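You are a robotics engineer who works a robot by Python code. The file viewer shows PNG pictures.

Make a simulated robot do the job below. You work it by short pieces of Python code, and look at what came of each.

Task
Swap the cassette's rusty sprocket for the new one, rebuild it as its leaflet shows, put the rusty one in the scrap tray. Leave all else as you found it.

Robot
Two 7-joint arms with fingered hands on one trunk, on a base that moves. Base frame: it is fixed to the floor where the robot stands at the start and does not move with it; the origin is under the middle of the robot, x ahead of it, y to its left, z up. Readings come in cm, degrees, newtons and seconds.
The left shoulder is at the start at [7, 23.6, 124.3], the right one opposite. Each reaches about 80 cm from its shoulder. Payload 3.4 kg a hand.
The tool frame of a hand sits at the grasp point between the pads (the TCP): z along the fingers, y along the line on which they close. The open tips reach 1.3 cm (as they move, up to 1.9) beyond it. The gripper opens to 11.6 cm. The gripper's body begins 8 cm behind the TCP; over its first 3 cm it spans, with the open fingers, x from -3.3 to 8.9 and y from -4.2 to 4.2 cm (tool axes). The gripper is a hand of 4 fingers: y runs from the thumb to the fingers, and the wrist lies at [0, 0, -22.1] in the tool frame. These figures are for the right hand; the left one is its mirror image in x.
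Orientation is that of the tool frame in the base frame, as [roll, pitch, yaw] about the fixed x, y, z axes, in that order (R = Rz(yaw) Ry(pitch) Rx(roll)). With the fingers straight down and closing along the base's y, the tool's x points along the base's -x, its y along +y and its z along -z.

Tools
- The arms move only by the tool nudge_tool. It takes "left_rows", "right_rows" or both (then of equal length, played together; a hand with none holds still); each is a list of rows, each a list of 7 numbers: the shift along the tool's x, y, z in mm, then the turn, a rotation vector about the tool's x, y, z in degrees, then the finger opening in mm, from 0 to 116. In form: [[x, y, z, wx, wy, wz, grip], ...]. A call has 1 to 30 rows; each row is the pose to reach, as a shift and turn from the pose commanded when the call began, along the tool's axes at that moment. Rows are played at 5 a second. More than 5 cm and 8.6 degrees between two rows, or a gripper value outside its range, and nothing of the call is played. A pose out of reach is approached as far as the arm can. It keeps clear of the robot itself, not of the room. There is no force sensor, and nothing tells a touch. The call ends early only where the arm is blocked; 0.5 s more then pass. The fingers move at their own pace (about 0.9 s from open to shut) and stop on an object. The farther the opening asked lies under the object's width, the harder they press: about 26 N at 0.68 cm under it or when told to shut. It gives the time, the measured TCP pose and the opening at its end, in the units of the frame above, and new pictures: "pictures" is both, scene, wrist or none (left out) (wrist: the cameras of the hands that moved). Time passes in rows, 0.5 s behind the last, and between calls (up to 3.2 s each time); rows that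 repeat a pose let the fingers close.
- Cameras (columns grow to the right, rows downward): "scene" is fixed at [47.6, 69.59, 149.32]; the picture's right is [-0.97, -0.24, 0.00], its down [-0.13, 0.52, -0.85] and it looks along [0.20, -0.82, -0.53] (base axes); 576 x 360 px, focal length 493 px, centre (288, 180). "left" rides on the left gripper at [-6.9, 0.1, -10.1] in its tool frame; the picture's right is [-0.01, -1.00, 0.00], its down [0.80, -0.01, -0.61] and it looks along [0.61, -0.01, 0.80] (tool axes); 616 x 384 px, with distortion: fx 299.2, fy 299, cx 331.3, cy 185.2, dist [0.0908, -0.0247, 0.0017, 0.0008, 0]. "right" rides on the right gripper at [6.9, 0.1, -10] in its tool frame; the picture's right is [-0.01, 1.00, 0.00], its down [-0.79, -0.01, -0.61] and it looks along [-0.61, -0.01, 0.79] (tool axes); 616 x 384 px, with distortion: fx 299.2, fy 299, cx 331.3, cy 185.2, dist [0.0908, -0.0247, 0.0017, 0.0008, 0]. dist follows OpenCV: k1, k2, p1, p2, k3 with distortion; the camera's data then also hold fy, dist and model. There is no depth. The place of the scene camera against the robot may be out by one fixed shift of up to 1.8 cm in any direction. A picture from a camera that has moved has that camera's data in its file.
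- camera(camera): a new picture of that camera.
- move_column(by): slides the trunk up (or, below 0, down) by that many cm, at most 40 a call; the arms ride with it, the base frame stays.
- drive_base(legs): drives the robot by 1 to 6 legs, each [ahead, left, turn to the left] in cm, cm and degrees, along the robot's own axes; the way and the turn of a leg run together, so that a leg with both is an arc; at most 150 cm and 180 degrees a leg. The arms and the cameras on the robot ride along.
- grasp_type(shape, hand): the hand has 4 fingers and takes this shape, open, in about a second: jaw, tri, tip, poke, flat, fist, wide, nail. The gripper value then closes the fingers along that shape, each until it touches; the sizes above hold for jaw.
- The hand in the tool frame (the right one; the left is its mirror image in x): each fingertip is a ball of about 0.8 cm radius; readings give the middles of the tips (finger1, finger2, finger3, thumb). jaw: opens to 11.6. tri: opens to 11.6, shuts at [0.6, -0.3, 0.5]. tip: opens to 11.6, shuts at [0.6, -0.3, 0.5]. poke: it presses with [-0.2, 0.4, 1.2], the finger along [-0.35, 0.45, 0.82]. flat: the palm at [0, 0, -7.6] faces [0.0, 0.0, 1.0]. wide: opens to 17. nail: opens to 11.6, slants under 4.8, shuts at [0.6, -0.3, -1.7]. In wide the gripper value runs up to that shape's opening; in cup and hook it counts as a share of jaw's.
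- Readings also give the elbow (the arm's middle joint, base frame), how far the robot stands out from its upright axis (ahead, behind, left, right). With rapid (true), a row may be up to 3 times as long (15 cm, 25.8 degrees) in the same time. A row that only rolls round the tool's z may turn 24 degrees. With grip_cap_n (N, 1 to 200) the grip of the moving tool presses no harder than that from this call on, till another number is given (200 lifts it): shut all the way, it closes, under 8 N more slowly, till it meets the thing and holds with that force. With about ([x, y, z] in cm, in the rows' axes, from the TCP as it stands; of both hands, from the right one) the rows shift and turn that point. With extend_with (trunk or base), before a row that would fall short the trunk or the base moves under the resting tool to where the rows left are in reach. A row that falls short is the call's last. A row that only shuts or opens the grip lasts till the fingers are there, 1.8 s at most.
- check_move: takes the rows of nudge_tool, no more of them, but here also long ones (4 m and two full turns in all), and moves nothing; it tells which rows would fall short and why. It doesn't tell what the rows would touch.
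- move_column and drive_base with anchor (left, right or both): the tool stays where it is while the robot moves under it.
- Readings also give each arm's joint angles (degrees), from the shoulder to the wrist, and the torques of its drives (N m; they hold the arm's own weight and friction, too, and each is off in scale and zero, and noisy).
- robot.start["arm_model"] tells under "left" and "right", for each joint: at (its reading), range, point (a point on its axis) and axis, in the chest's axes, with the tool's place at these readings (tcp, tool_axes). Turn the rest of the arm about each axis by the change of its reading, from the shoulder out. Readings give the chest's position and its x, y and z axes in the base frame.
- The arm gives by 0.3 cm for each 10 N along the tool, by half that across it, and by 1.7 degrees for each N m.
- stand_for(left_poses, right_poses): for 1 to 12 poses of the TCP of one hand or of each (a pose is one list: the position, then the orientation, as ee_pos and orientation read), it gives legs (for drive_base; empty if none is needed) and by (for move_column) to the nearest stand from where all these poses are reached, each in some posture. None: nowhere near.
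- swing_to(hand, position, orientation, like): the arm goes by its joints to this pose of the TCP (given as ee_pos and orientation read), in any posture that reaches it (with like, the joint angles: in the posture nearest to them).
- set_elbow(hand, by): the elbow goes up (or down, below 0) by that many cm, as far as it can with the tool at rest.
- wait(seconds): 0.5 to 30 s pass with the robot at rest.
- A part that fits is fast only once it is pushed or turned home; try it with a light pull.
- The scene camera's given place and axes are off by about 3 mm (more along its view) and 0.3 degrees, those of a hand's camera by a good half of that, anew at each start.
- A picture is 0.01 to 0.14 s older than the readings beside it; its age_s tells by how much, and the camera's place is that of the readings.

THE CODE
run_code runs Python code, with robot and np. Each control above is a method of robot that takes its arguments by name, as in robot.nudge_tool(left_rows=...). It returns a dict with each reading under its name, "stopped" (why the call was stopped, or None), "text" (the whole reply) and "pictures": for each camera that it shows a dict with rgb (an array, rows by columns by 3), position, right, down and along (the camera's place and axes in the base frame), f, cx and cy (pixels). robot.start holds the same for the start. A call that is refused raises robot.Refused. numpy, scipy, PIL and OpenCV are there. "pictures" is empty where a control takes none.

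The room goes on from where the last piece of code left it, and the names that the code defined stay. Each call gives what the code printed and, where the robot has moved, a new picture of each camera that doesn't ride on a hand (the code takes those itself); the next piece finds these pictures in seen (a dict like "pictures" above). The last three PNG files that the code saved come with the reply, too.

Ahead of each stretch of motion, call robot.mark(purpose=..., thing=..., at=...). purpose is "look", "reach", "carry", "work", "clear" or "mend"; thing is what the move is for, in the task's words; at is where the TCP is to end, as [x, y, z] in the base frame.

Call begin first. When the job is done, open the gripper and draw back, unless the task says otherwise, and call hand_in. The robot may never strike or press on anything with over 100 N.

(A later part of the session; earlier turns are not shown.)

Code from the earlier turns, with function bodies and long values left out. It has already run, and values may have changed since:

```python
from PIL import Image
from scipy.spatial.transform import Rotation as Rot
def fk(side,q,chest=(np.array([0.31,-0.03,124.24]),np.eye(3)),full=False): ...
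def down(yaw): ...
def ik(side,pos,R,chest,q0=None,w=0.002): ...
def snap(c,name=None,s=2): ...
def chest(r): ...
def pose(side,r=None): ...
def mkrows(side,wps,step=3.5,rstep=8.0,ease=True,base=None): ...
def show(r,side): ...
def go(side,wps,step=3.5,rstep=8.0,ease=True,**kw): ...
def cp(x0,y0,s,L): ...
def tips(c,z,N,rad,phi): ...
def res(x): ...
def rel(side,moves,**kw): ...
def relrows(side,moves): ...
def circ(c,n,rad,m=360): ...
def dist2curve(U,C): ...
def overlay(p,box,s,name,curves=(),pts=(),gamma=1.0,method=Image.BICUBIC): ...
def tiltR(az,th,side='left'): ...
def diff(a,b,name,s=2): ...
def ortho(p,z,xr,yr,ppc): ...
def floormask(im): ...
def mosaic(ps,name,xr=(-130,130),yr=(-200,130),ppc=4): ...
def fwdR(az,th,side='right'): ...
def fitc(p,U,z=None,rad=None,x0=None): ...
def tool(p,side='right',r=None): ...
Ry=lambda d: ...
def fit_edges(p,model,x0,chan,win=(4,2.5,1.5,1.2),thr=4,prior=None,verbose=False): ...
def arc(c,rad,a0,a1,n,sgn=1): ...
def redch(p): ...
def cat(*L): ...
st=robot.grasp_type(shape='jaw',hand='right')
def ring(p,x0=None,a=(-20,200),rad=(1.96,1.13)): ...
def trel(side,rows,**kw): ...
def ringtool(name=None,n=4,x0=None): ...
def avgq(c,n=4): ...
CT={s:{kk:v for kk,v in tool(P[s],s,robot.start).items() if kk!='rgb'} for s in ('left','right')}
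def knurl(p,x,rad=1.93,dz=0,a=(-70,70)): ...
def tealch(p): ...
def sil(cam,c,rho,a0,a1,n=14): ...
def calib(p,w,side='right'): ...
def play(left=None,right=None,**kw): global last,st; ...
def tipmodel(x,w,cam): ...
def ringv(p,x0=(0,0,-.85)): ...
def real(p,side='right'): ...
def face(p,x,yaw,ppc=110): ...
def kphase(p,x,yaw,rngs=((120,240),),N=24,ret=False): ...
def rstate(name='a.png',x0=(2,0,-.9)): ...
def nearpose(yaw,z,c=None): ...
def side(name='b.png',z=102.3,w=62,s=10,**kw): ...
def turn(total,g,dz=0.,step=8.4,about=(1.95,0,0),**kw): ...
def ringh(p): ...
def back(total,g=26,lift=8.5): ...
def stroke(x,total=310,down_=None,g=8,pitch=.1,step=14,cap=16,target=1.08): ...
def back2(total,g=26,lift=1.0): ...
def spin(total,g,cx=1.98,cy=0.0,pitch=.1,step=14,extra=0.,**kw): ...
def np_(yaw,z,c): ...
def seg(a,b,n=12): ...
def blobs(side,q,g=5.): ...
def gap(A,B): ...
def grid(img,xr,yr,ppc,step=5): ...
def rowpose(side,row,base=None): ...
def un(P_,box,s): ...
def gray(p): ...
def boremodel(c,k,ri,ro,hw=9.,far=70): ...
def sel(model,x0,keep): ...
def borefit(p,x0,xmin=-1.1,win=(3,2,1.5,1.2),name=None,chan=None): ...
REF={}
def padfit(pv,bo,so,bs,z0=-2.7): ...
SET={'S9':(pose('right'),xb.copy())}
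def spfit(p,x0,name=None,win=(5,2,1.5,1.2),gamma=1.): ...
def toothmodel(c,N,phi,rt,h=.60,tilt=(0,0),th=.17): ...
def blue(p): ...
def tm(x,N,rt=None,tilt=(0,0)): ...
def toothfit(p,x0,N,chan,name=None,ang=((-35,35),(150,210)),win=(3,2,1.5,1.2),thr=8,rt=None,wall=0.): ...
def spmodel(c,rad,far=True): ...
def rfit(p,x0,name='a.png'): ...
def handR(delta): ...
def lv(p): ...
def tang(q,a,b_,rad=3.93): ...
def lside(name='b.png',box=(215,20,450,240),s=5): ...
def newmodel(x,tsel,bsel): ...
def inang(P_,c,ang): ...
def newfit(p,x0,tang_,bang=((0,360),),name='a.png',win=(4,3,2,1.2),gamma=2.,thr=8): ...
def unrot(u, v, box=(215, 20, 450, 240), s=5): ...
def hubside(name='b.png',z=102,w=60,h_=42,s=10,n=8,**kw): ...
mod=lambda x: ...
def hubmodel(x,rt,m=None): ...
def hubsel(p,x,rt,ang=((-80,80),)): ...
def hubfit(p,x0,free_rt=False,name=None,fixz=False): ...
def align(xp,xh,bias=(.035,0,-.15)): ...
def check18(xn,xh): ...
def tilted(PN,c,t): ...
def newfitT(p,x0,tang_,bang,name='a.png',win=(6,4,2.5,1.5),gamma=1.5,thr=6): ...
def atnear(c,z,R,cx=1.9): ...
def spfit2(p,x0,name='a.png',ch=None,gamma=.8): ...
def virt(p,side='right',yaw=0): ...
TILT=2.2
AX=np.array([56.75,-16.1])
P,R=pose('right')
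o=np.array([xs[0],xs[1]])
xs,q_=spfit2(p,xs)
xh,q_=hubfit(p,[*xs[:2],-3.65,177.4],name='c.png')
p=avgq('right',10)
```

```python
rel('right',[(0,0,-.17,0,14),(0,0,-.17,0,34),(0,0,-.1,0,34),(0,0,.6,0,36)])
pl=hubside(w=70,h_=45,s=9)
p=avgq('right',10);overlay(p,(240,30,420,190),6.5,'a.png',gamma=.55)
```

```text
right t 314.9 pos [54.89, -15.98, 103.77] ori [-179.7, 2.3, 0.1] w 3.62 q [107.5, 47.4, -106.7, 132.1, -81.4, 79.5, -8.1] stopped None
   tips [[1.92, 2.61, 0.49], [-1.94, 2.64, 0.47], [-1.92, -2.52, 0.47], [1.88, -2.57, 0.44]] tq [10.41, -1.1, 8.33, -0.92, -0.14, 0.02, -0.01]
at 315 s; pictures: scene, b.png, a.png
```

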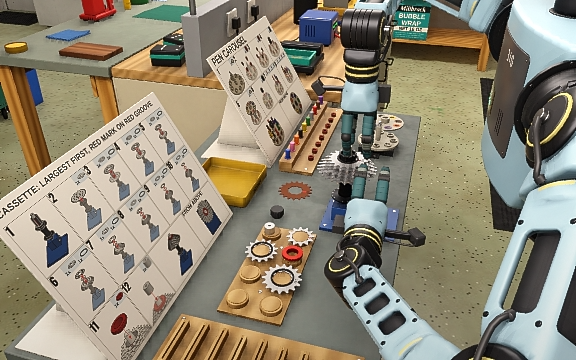

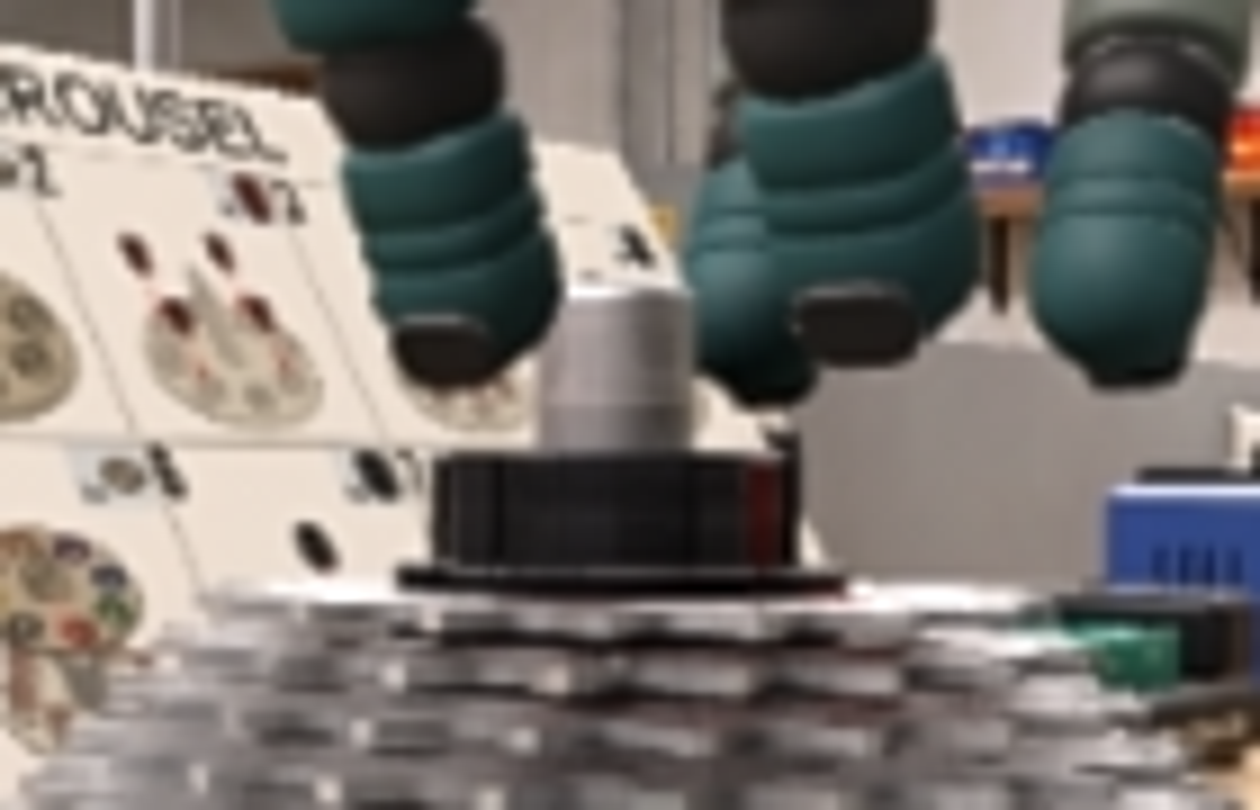

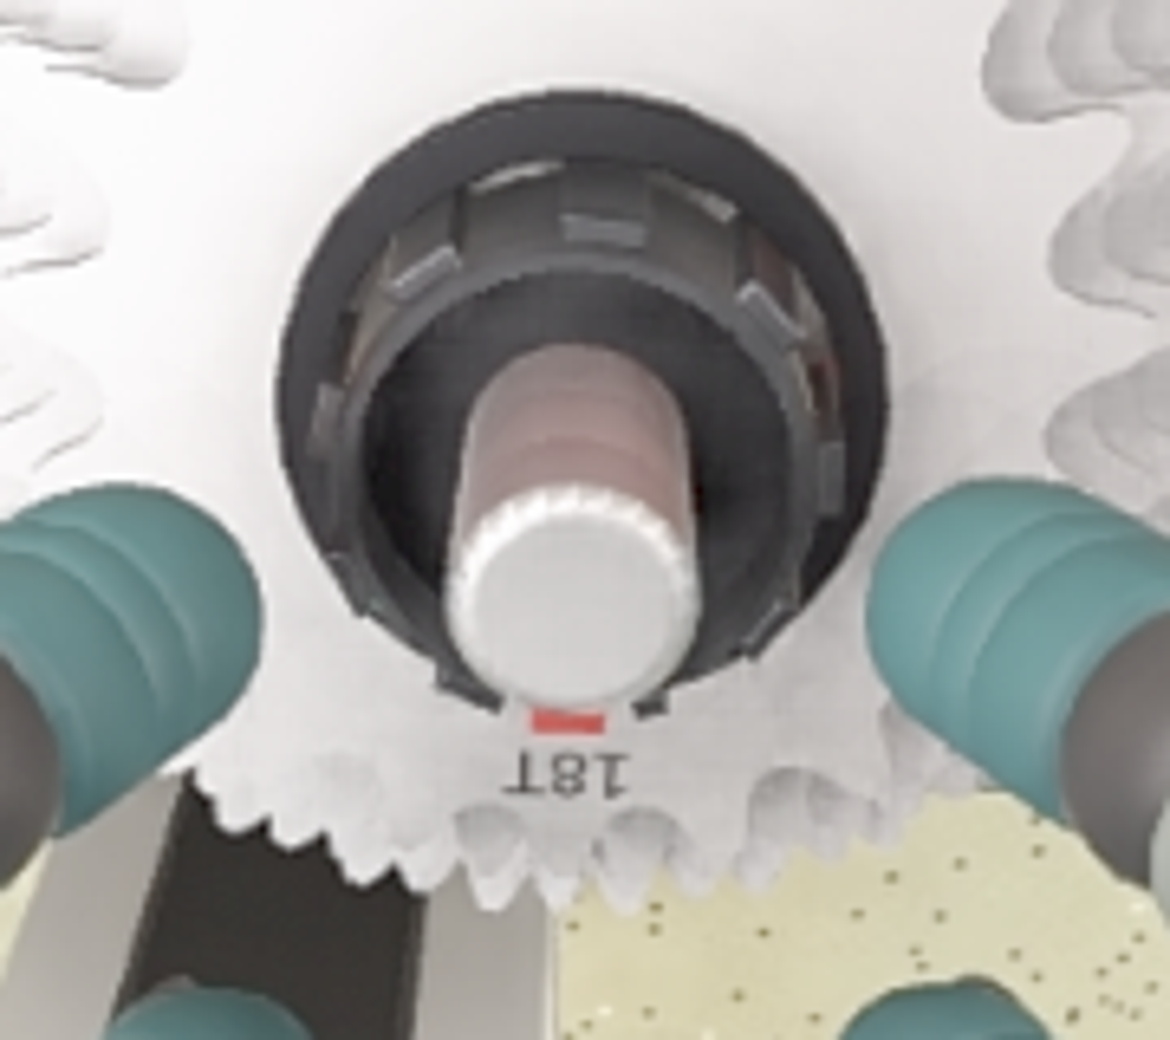

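```python
TILT=0.
def blobs(side,q,g=5.):
    p,R,pts=fk(side,q,chest(st),True);sx=1 if side=='right' else -1;B=[]
    T=lambda v:p+R@np.array([v[0]*sx,v[1],v[2]],float)
    B+=[(x,4.6,'fore') for x in seg(pts[3],pts[5])]+[(x,4.2,'body') for x in seg(T([0,0,-12]),T([0,0,-22]),5)]+[(T([6.9,0,-11]),2.6,'cam'),(T([-4.2,0,-12]),1.6,'box')]
    for fx in (-1.9,1.9):
        for sy in(-1,1):
            B+=[(x,1.0,'fing') for x in np.r_[seg(T([fx,sy*(g/2+.8),.5]),T([fx,sy*(g/2*.8+3.6),-3.8]),4),seg(T([fx,sy*(g/2*.8+3.6),-3.8]),T([fx,sy*3,-9]),4)]]
    return B
def clearance(rows):
    BL=blobs('left',st['left_joint angles'],st['left_grip_width']);q=st['right_joint angles'];out=[]
    for r_ in rows:
        q,e=ik('right',*rowpose('right',r_),chest(st),q);out.append(gap(blobs('right',q,r_[6]/10),BL)[0] if e<.05 else 'far')
    return out
S7P=SET['S7'][0][0][:2].copy();print(S7P)
P,R=pose('right')
wps=[(P+[.3,0,2.4],down(3),42,1.8),((61,-15,106.5),down(28),48),((66.5,-6,103),down(58),52),((67,4,96.5),down(84),52),((65.2,6.4,92),down(90),52,2.5),((64.47,6.45,89.9),down(90),52,1.6)]
rows=mkrows('right',wps,step=3.3);c=clearance(rows);print(c)
if all(v!='far' and v>1.2 for v in c):
    robot.mark(purpose='reach',thing='third sprocket with its spacer',at=[64.47,6.45,89.9])
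    play(right=rows);FAR=145
    p=avgq('right',10);xs,q_=spfit(p,[.05,0,-2.4],'b.png');print(xs,q_)
    xt,q_=toothfit(p,[.1,0,-2.4,-3.8],16,blue(p),'a.png',ang=((-60,60),(90,270)),win=(5,3,2,1.2));print(xt,q_)
```

```text
[64.43  6.35]
[5.2, 5.8, 6.0, 6.4, 7.0, 6.1, 5.4, 5.4, 6.0, 6.0, 6.4, 4.8, 4.1, 4.0, 4.1, 4.1, 3.8]
right t 319.7 pos [64.65, 6.3, 89.78] ori [-179.9, 0.1, 89.9] w 5.14 q [84.8, -6.8, -109.2, 70.4, -88.6, 70.9, -102.0] stopped None
   tips [[1.86, 3.41, 0.42], [-1.86, 3.33, 0.38], [-1.9, -3.42, 0.41], [1.98, -3.23, 0.39]] tq [13.68, -0.69, 8.16, -0.16, -0.22, -0.11, 0.11]
[ 0.178  0.301 -2.296] (80, 80, 0.25)
[ 0.4    0.21  -2.024 -3.386] (136, 160, 0.47)
at 320 s; pictures: scene, b.png, a.png
```

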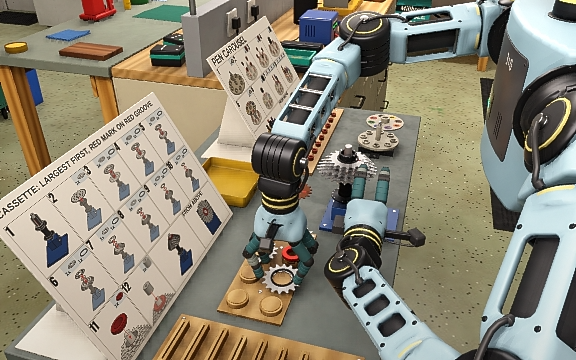

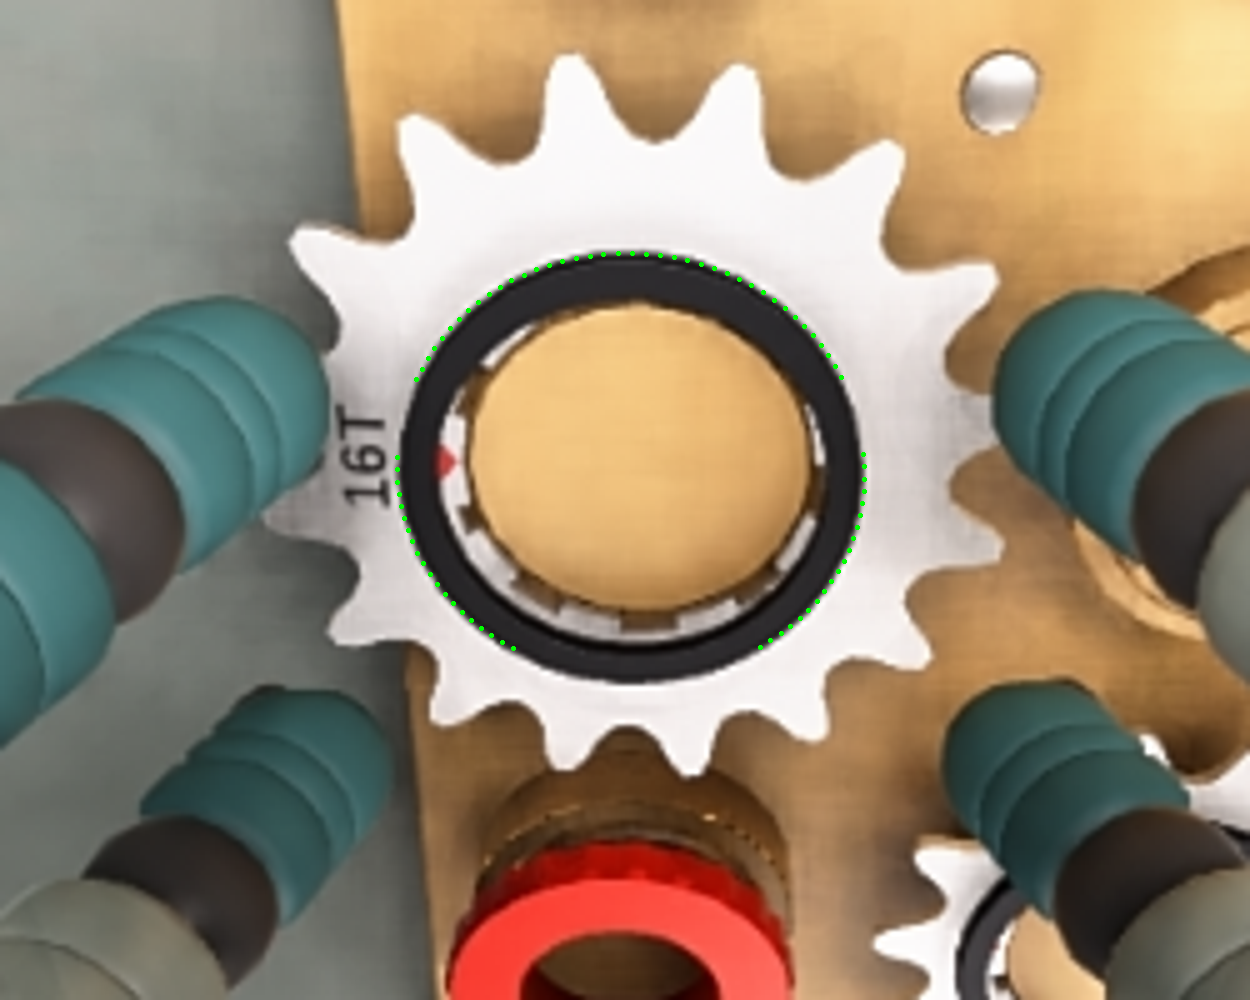

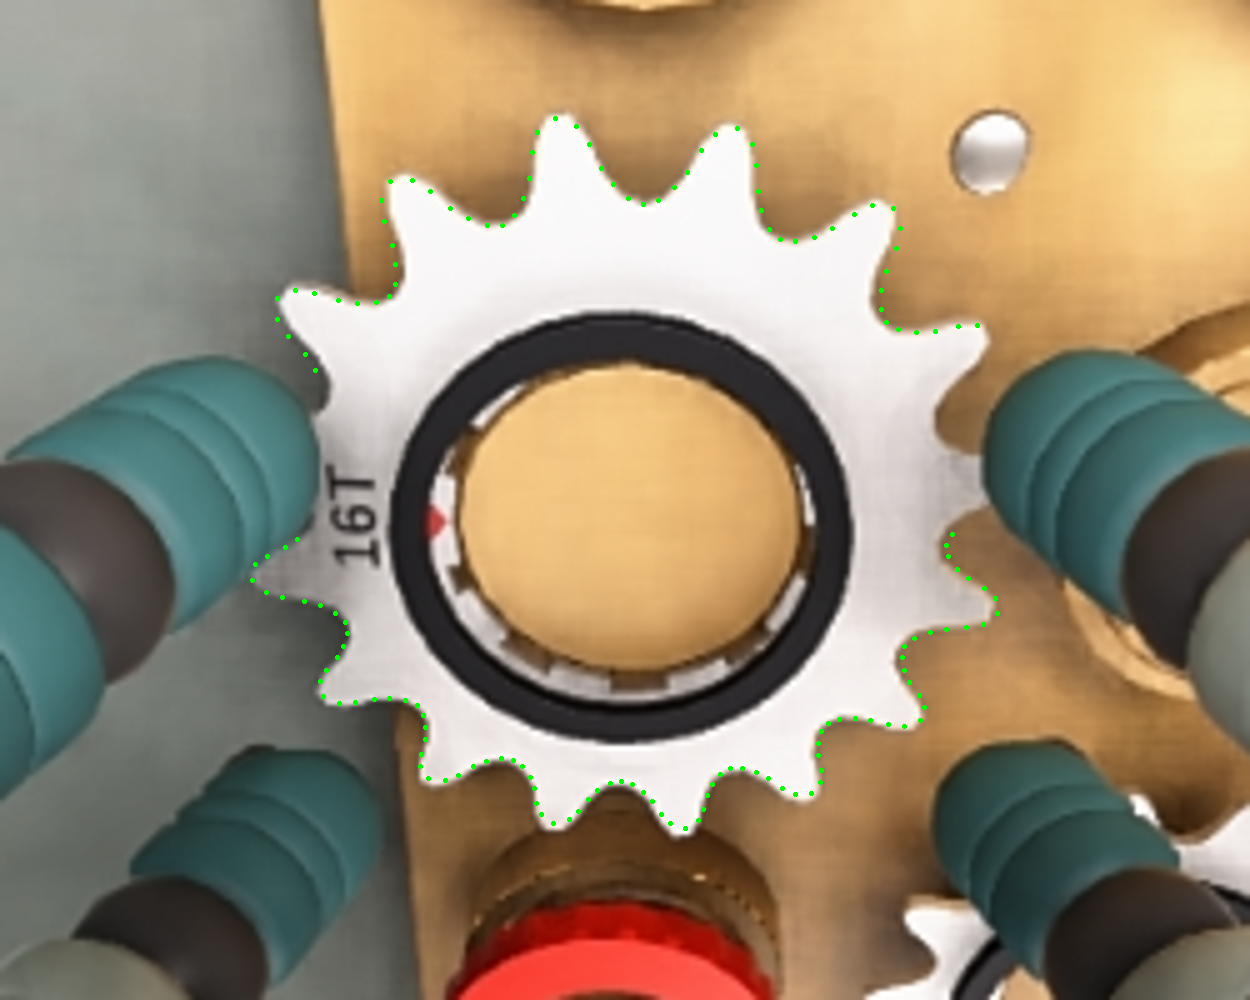

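```python
import inspect
p=avgq('right',8)
xs,q=spfit(p,[0.178,0.301,-2.30],'a.png');print(xs,q)
xt,q=toothfit(p,[0.3,0.21,-2.2,-3.4],16,gray(p),'b.png');print(xt,q)
print(st['right_ee_pos'],st['right_orientation'],st['right_fingertips'],st['right_joint torques'])
Image.fromarray(p['rgb'].astype(np.uint8)).resize((1232,768)).save('c.png')
```

```text
[ 0.178  0.301 -2.299] (80, 80, 0.28)
[ 0.434  0.218 -1.941 -3.611] (63, 69, 0.22)
[64.65, 6.3, 89.78] [-179.9, 0.1, 89.9] [[1.86, 3.41, 0.42], [-1.86, 3.33, 0.38], [-1.9, -3.42, 0.41], [1.98, -3.23, 0.39]] [13.68, -0.69, 8.16, -0.16, -0.22, -0.11, 0.11]
at 320 s; pictures: a.png, b.png, c.png
```

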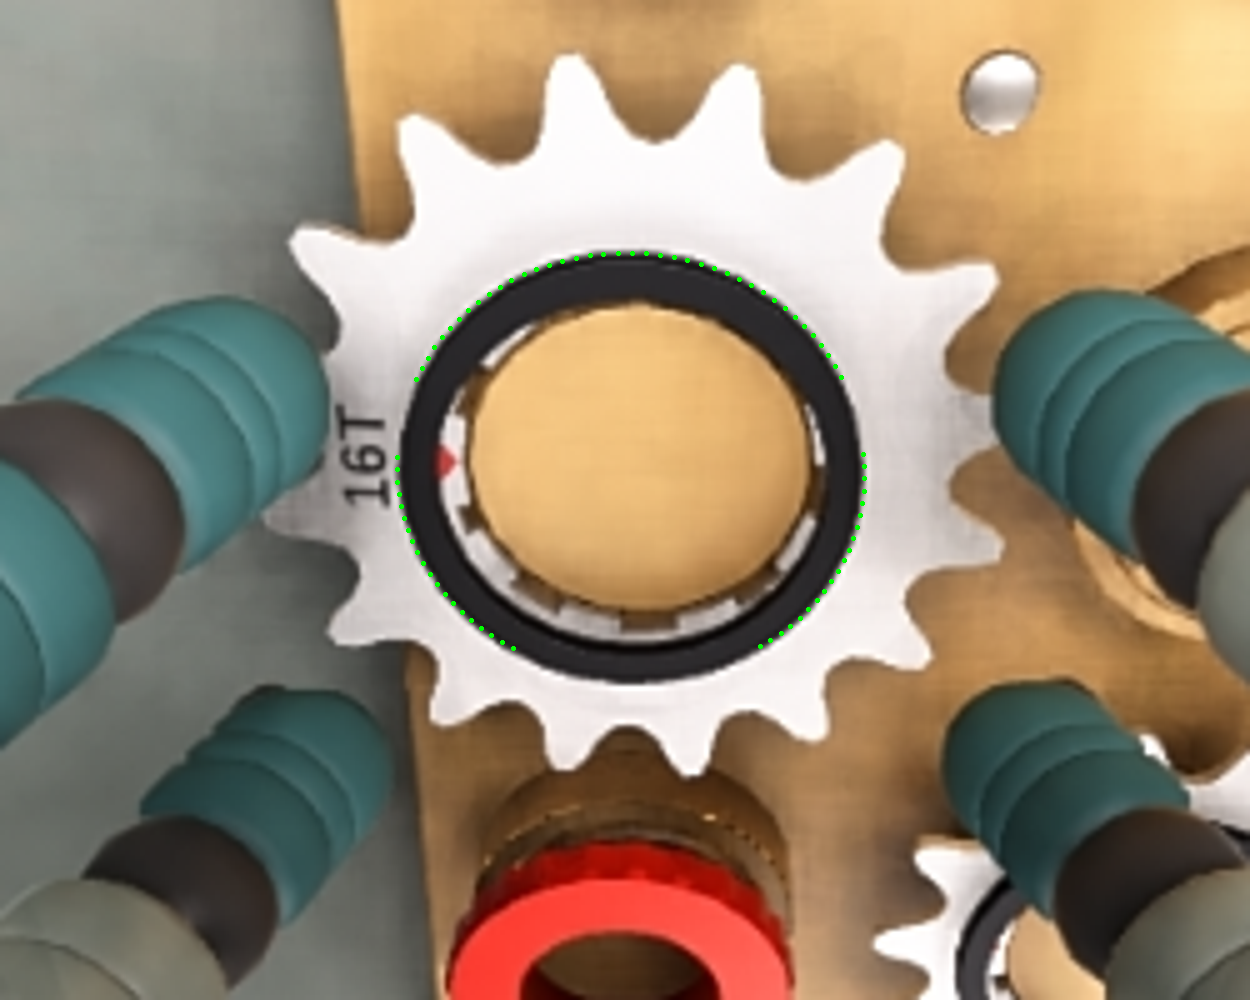

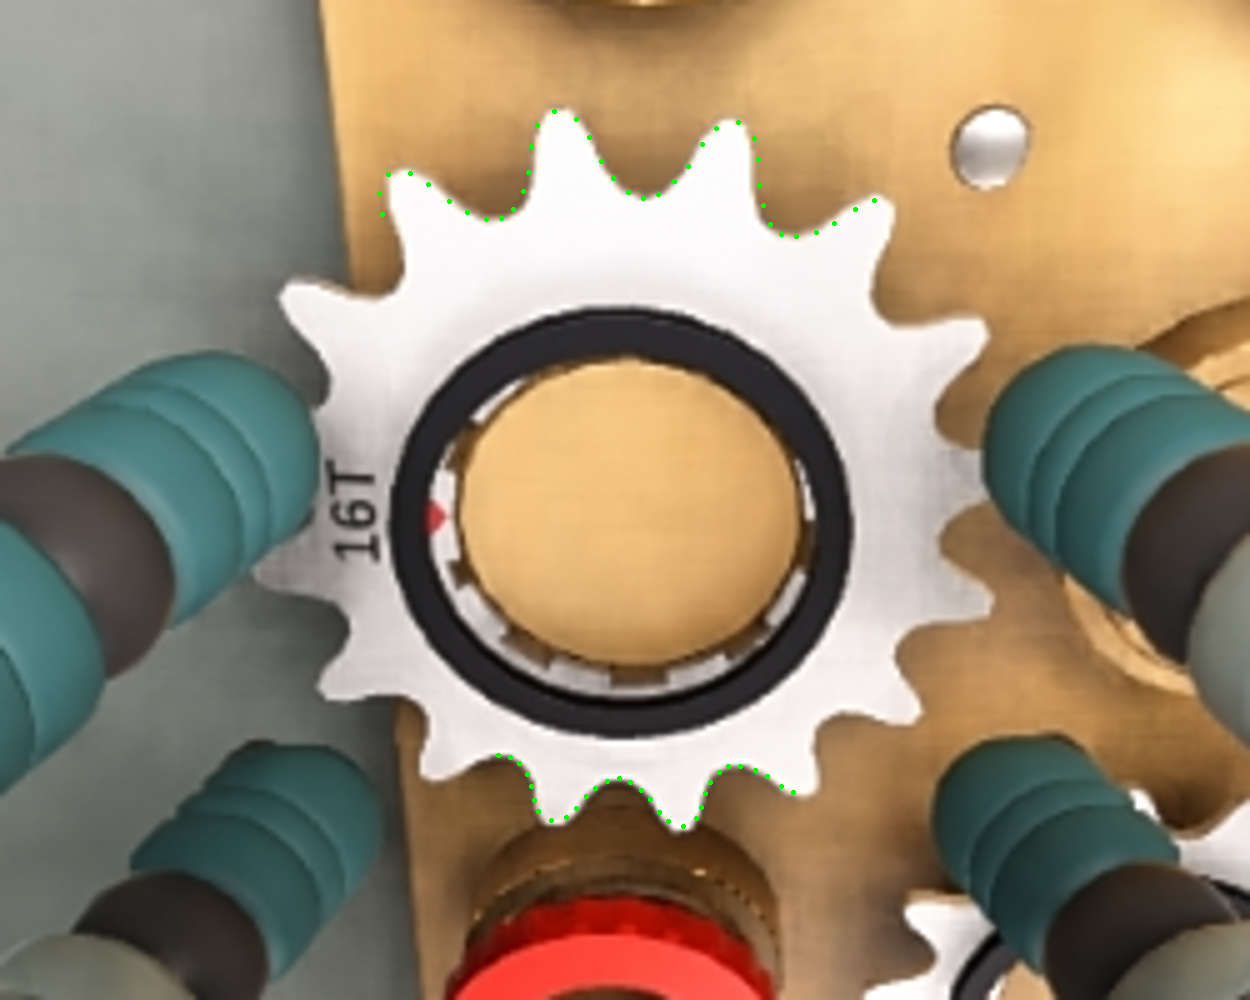

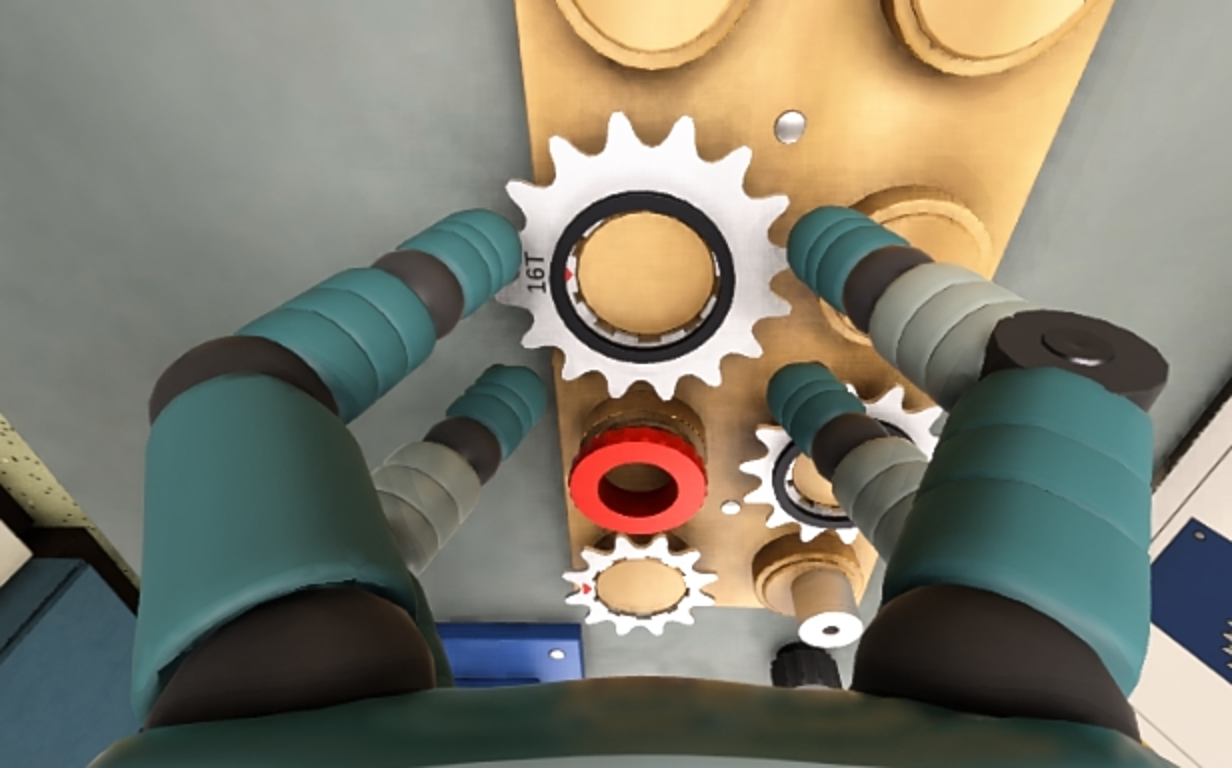

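```python
robot.mark(purpose='reach',thing='16T sprocket with its spacer',at=[64.45,6.6,88.75])
trel('right',[[3,-2.1,4,0,0,0,52],[3,-2.1,8,0,0,0,52],[3,-2.1,10.3,0,0,0,52]],grip_cap_n=12)
p=avgq('right',6)
xs,q=spfit(p,[-0.12,0.09,-1.45],'a.png');print(xs,q)
xt,q=toothfit(p,[0.0,0.0,-1.4,-3.4],16,gray(p),'b.png');print(xt,q)
```

```text
right t 320.5 pos [64.33, 6.59, 88.91] ori [-179.9, 0.1, 89.9] w 5.18 q [83.6, -7.9, -109.8, 69.0, -89.2, 70.1, -101.9] stopped None
   tips [[1.86, 3.41, 0.42], [-1.92, 3.43, 0.39], [-1.9, -3.42, 0.41], [1.98, -3.23, 0.39]] tq [12.08, -1.78, 7.8, -0.24, -0.2, -0.17, 0.03]
[-0.17  -0.007 -1.354] (80, 80, 0.19)
[ 0.062 -0.081 -1.125 -3.661] (69, 69, 0.26)
at 321 s; pictures: scene, a.png, b.png
```

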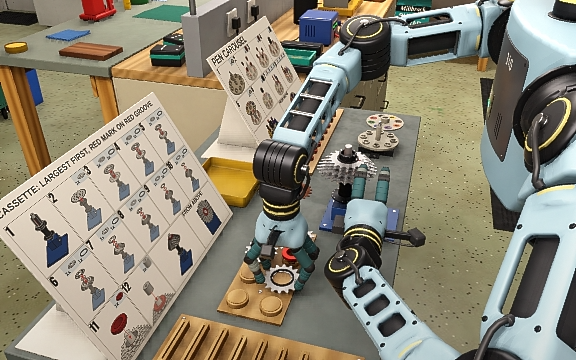

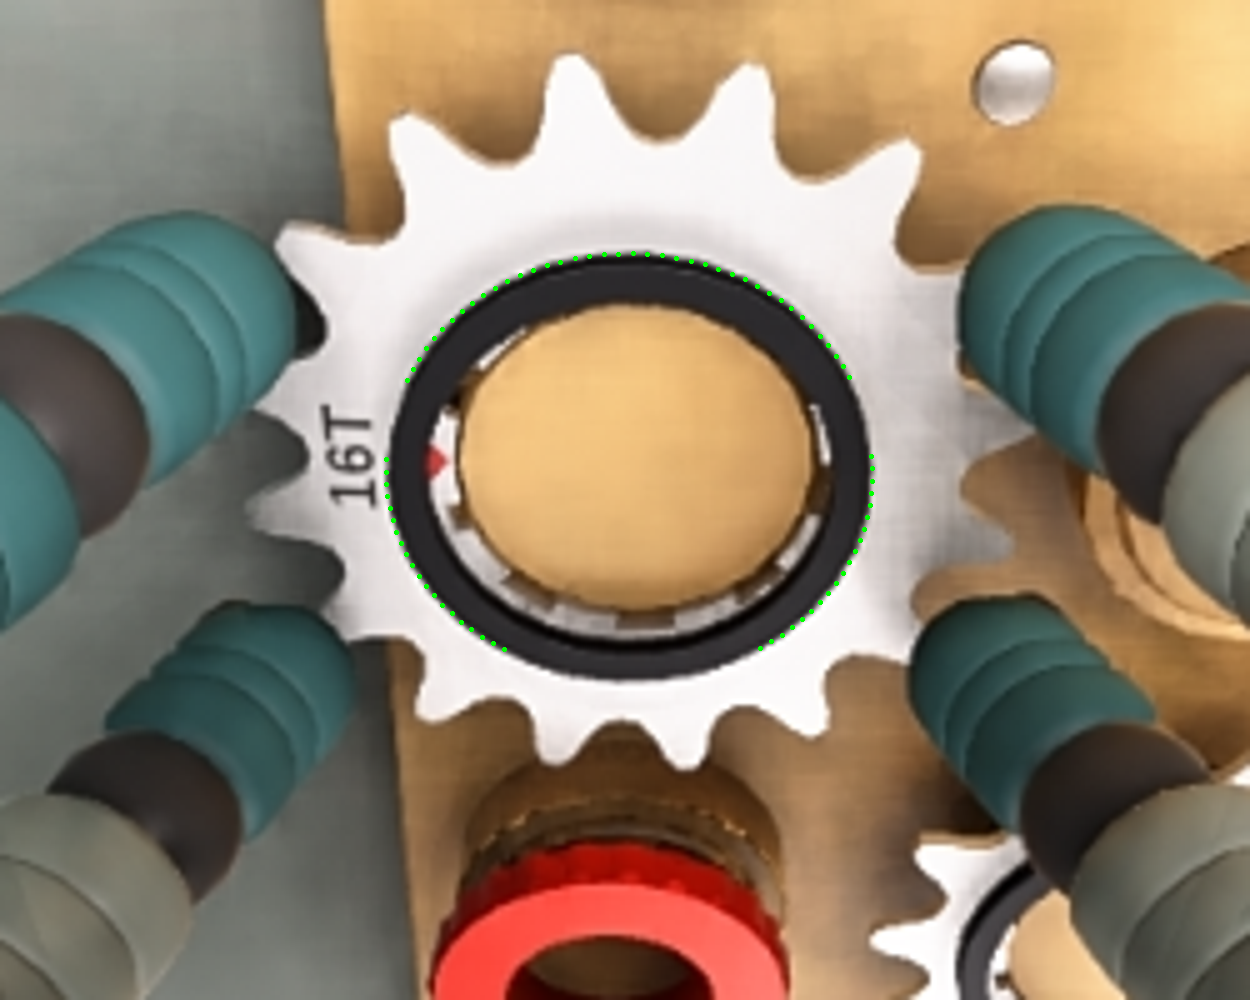

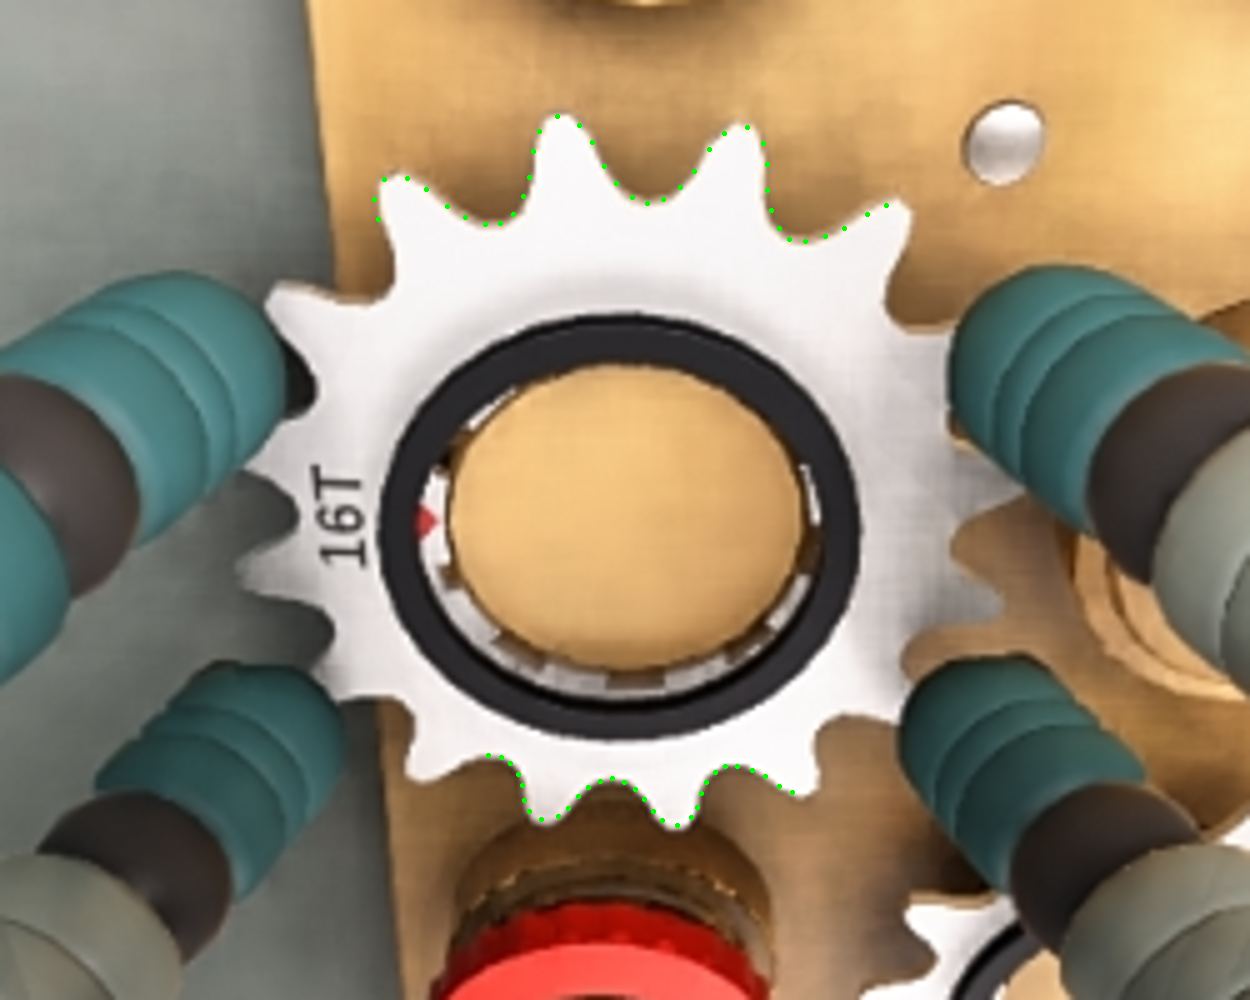

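```python
trel('right',[[0,0,0,0,0,0,29],[0,0,0,0,0,0,29]],grip_cap_n=12)
p=avgq('right',6)
xs,q=spfit(p,[-0.17,0.0,-1.4],'a.png');print(xs,q)
xt,q=toothfit(p,[0.0,0.0,-1.3,-3.4],16,gray(p),'b.png');print(xt,q)
```

```text
right t 321.8 pos [64.51, 6.61, 88.86] ori [-180.0, 0.1, 89.8] w 4.42 q [83.7, -7.9, -109.8, 69.0, -89.2, 70.2, -101.9] stopped None
   tips [[1.93, 2.95, 0.4], [-1.96, 2.95, 0.32], [-1.86, -2.87, 0.4], [1.96, -2.92, 0.44]] tq [11.19, -1.5, 6.71, 0.28, 0.11, -0.05, 0.04]
[-0.202  0.056 -1.434] (80, 80, 0.1)
[ 0.005 -0.023 -1.233 -4.145] (69, 69, 0.24)
at 322 s; pictures: scene, a.png, b.png
```

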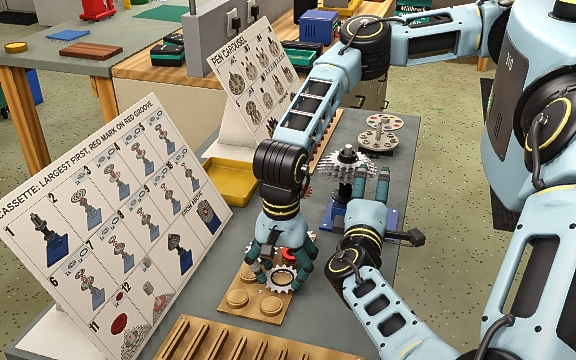

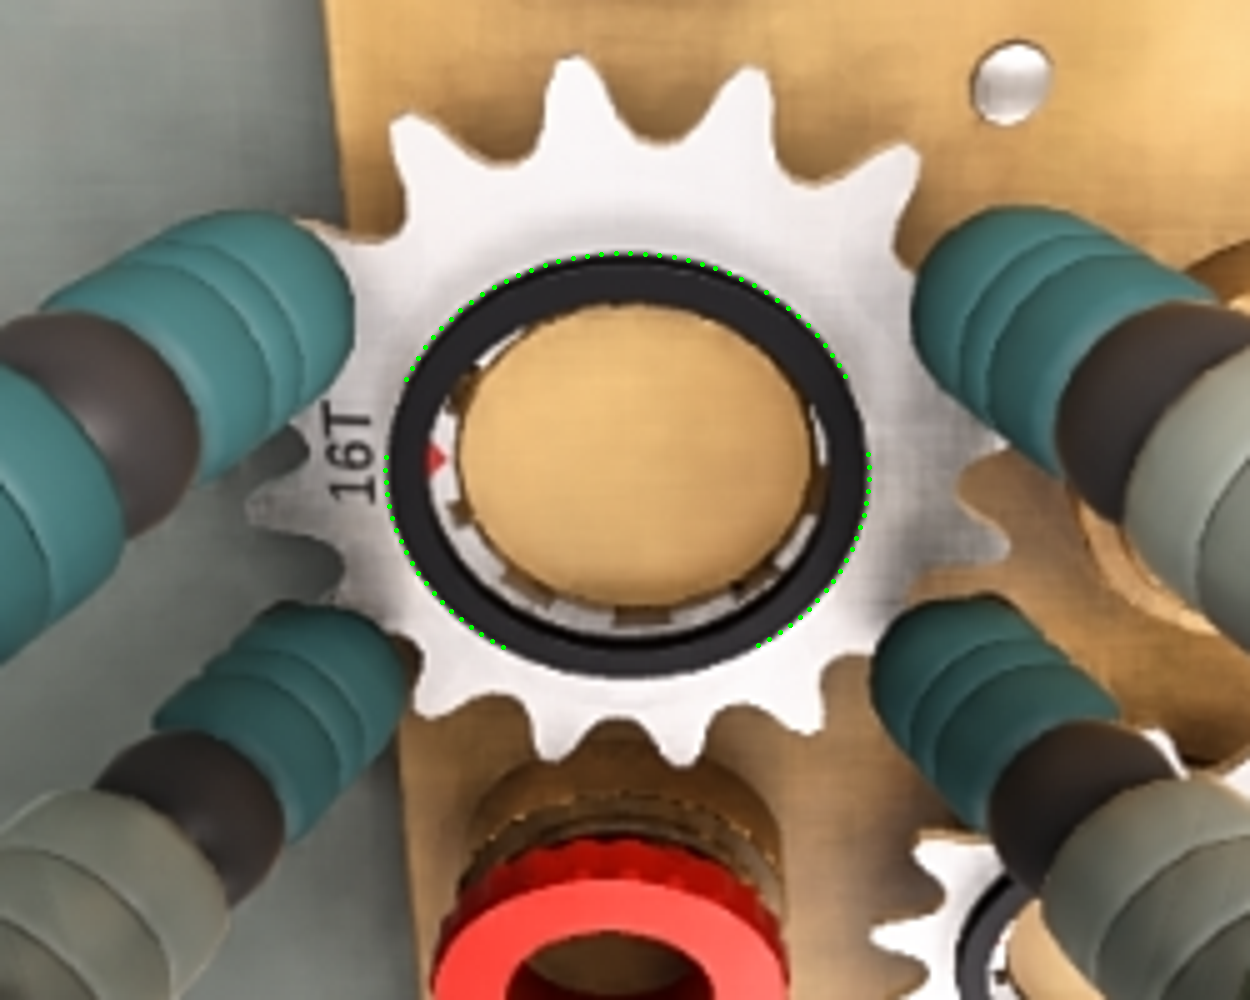

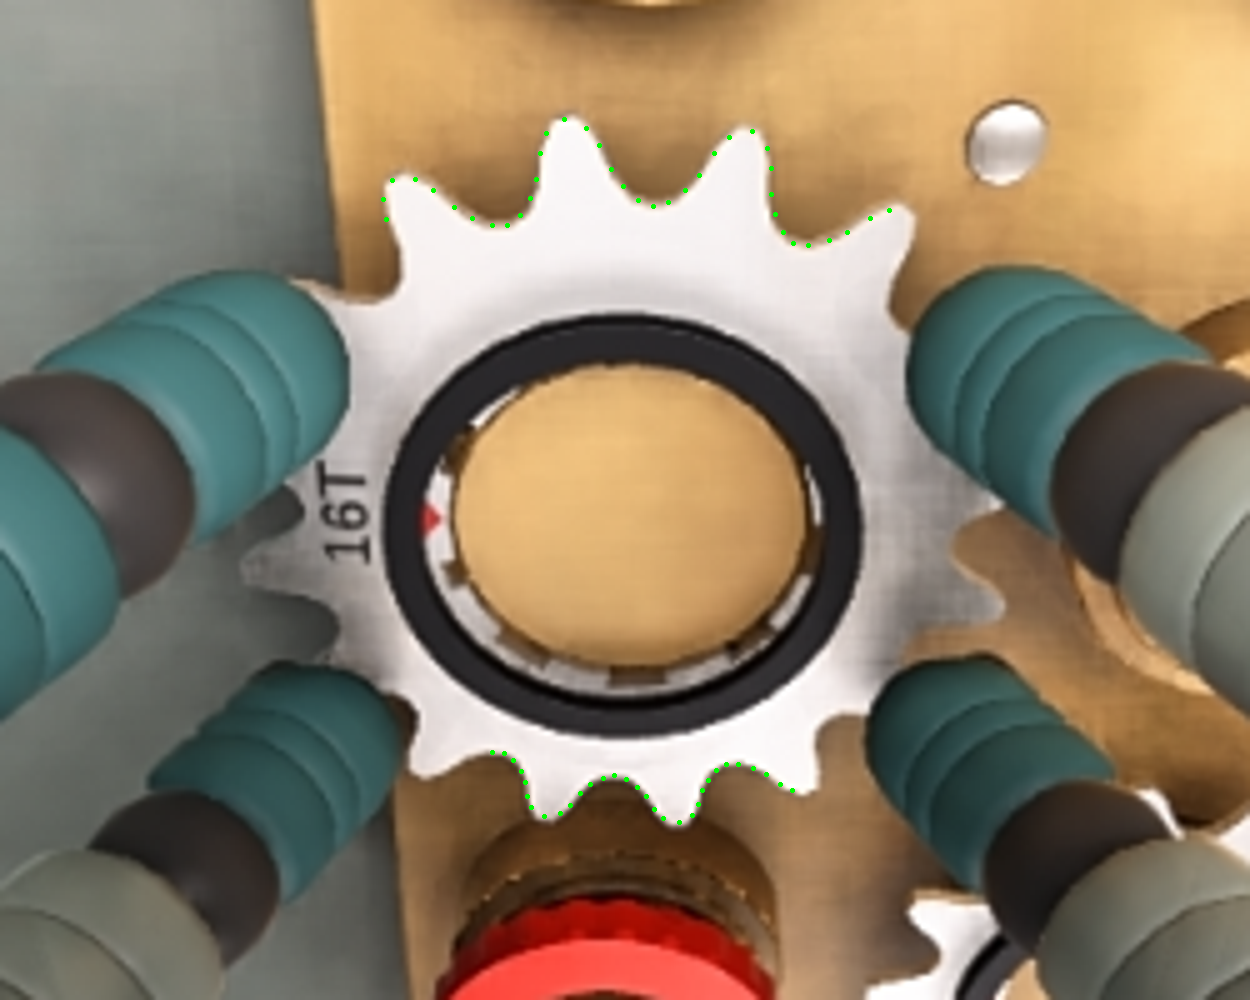

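```python
robot.mark(purpose='carry',thing='16T sprocket with its spacer',at=[57.0,-16.3,101.9])
rel('right',[(0,0,.2,0,29),(0,0,.6,0,29),(0,0,1.2,0,29),(0,0,1.8,0,29)])
p=avgq('right',6)
xs,q=spfit(p,[-0.2,0.05,-1.45],'a.png');print(xs,q)
xt,q=toothfit(p,[0.0,0.0,-1.3,-4],16,gray(p),'b.png');print(xt,q)
for k in ('S7_seat','S7_up'):
    pp=REF[k]
    print(k,spfit(pp,[-0.1,0.0,-1.45]),toothfit(pp,[0.0,0.0,-1.3,-2.6],16,gray(pp),'c.png' if k=='S7_up' else None))
```

```text
right t 323.1 pos [64.37, 6.76, 90.55] ori [-179.9, 0.1, 89.8] w 4.4 q [85.6, -7.0, -108.5, 71.0, -88.3, 71.6, -101.4] stopped None
   tips [[1.9, 3.01, 0.42], [-1.96, 2.95, 0.32], [-1.86, -2.87, 0.4], [1.96, -2.92, 0.44]] tq [13.78, -1.38, 8.92, -0.42, -0.1, 0.04, 0.0]
[-0.213  0.049 -1.453] (80, 80, 0.1)
[-0.017 -0.03  -1.263 -3.967] (70, 70, 0.22)
Traceback (most recent call last):
  File "code179", line 8, in <module>
    print(k,spfit(pp,[-0.1,0.0,-1.45]),toothfit(pp,[0.0,0.0,-1.3,-2.6],16,gray(pp),'c.png' if k=='S7_up' else None))
            ~~~~~^^^^^^^^^^^^^^^^^^^^^
  File "code122", line 3, in spfit
    pv=virt(p);x,q_=fit_edges(pv,lambda x:spmodel(x[:3],RS),x0,gray(p),win=win,thr=10)
  File "code171", line 3, in virt
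    q=dict(CT[side]);q['rgb']=p['rgb'];F=Rot.from_rotvec([0,np.radians(TILT),0]).as_matrix()@np.diag([1.,-1,-1])
                              ~^^^^^^^
TypeError: tuple indices must be integers or slices, not str
at 323 s; pictures: scene, a.png, b.png
```

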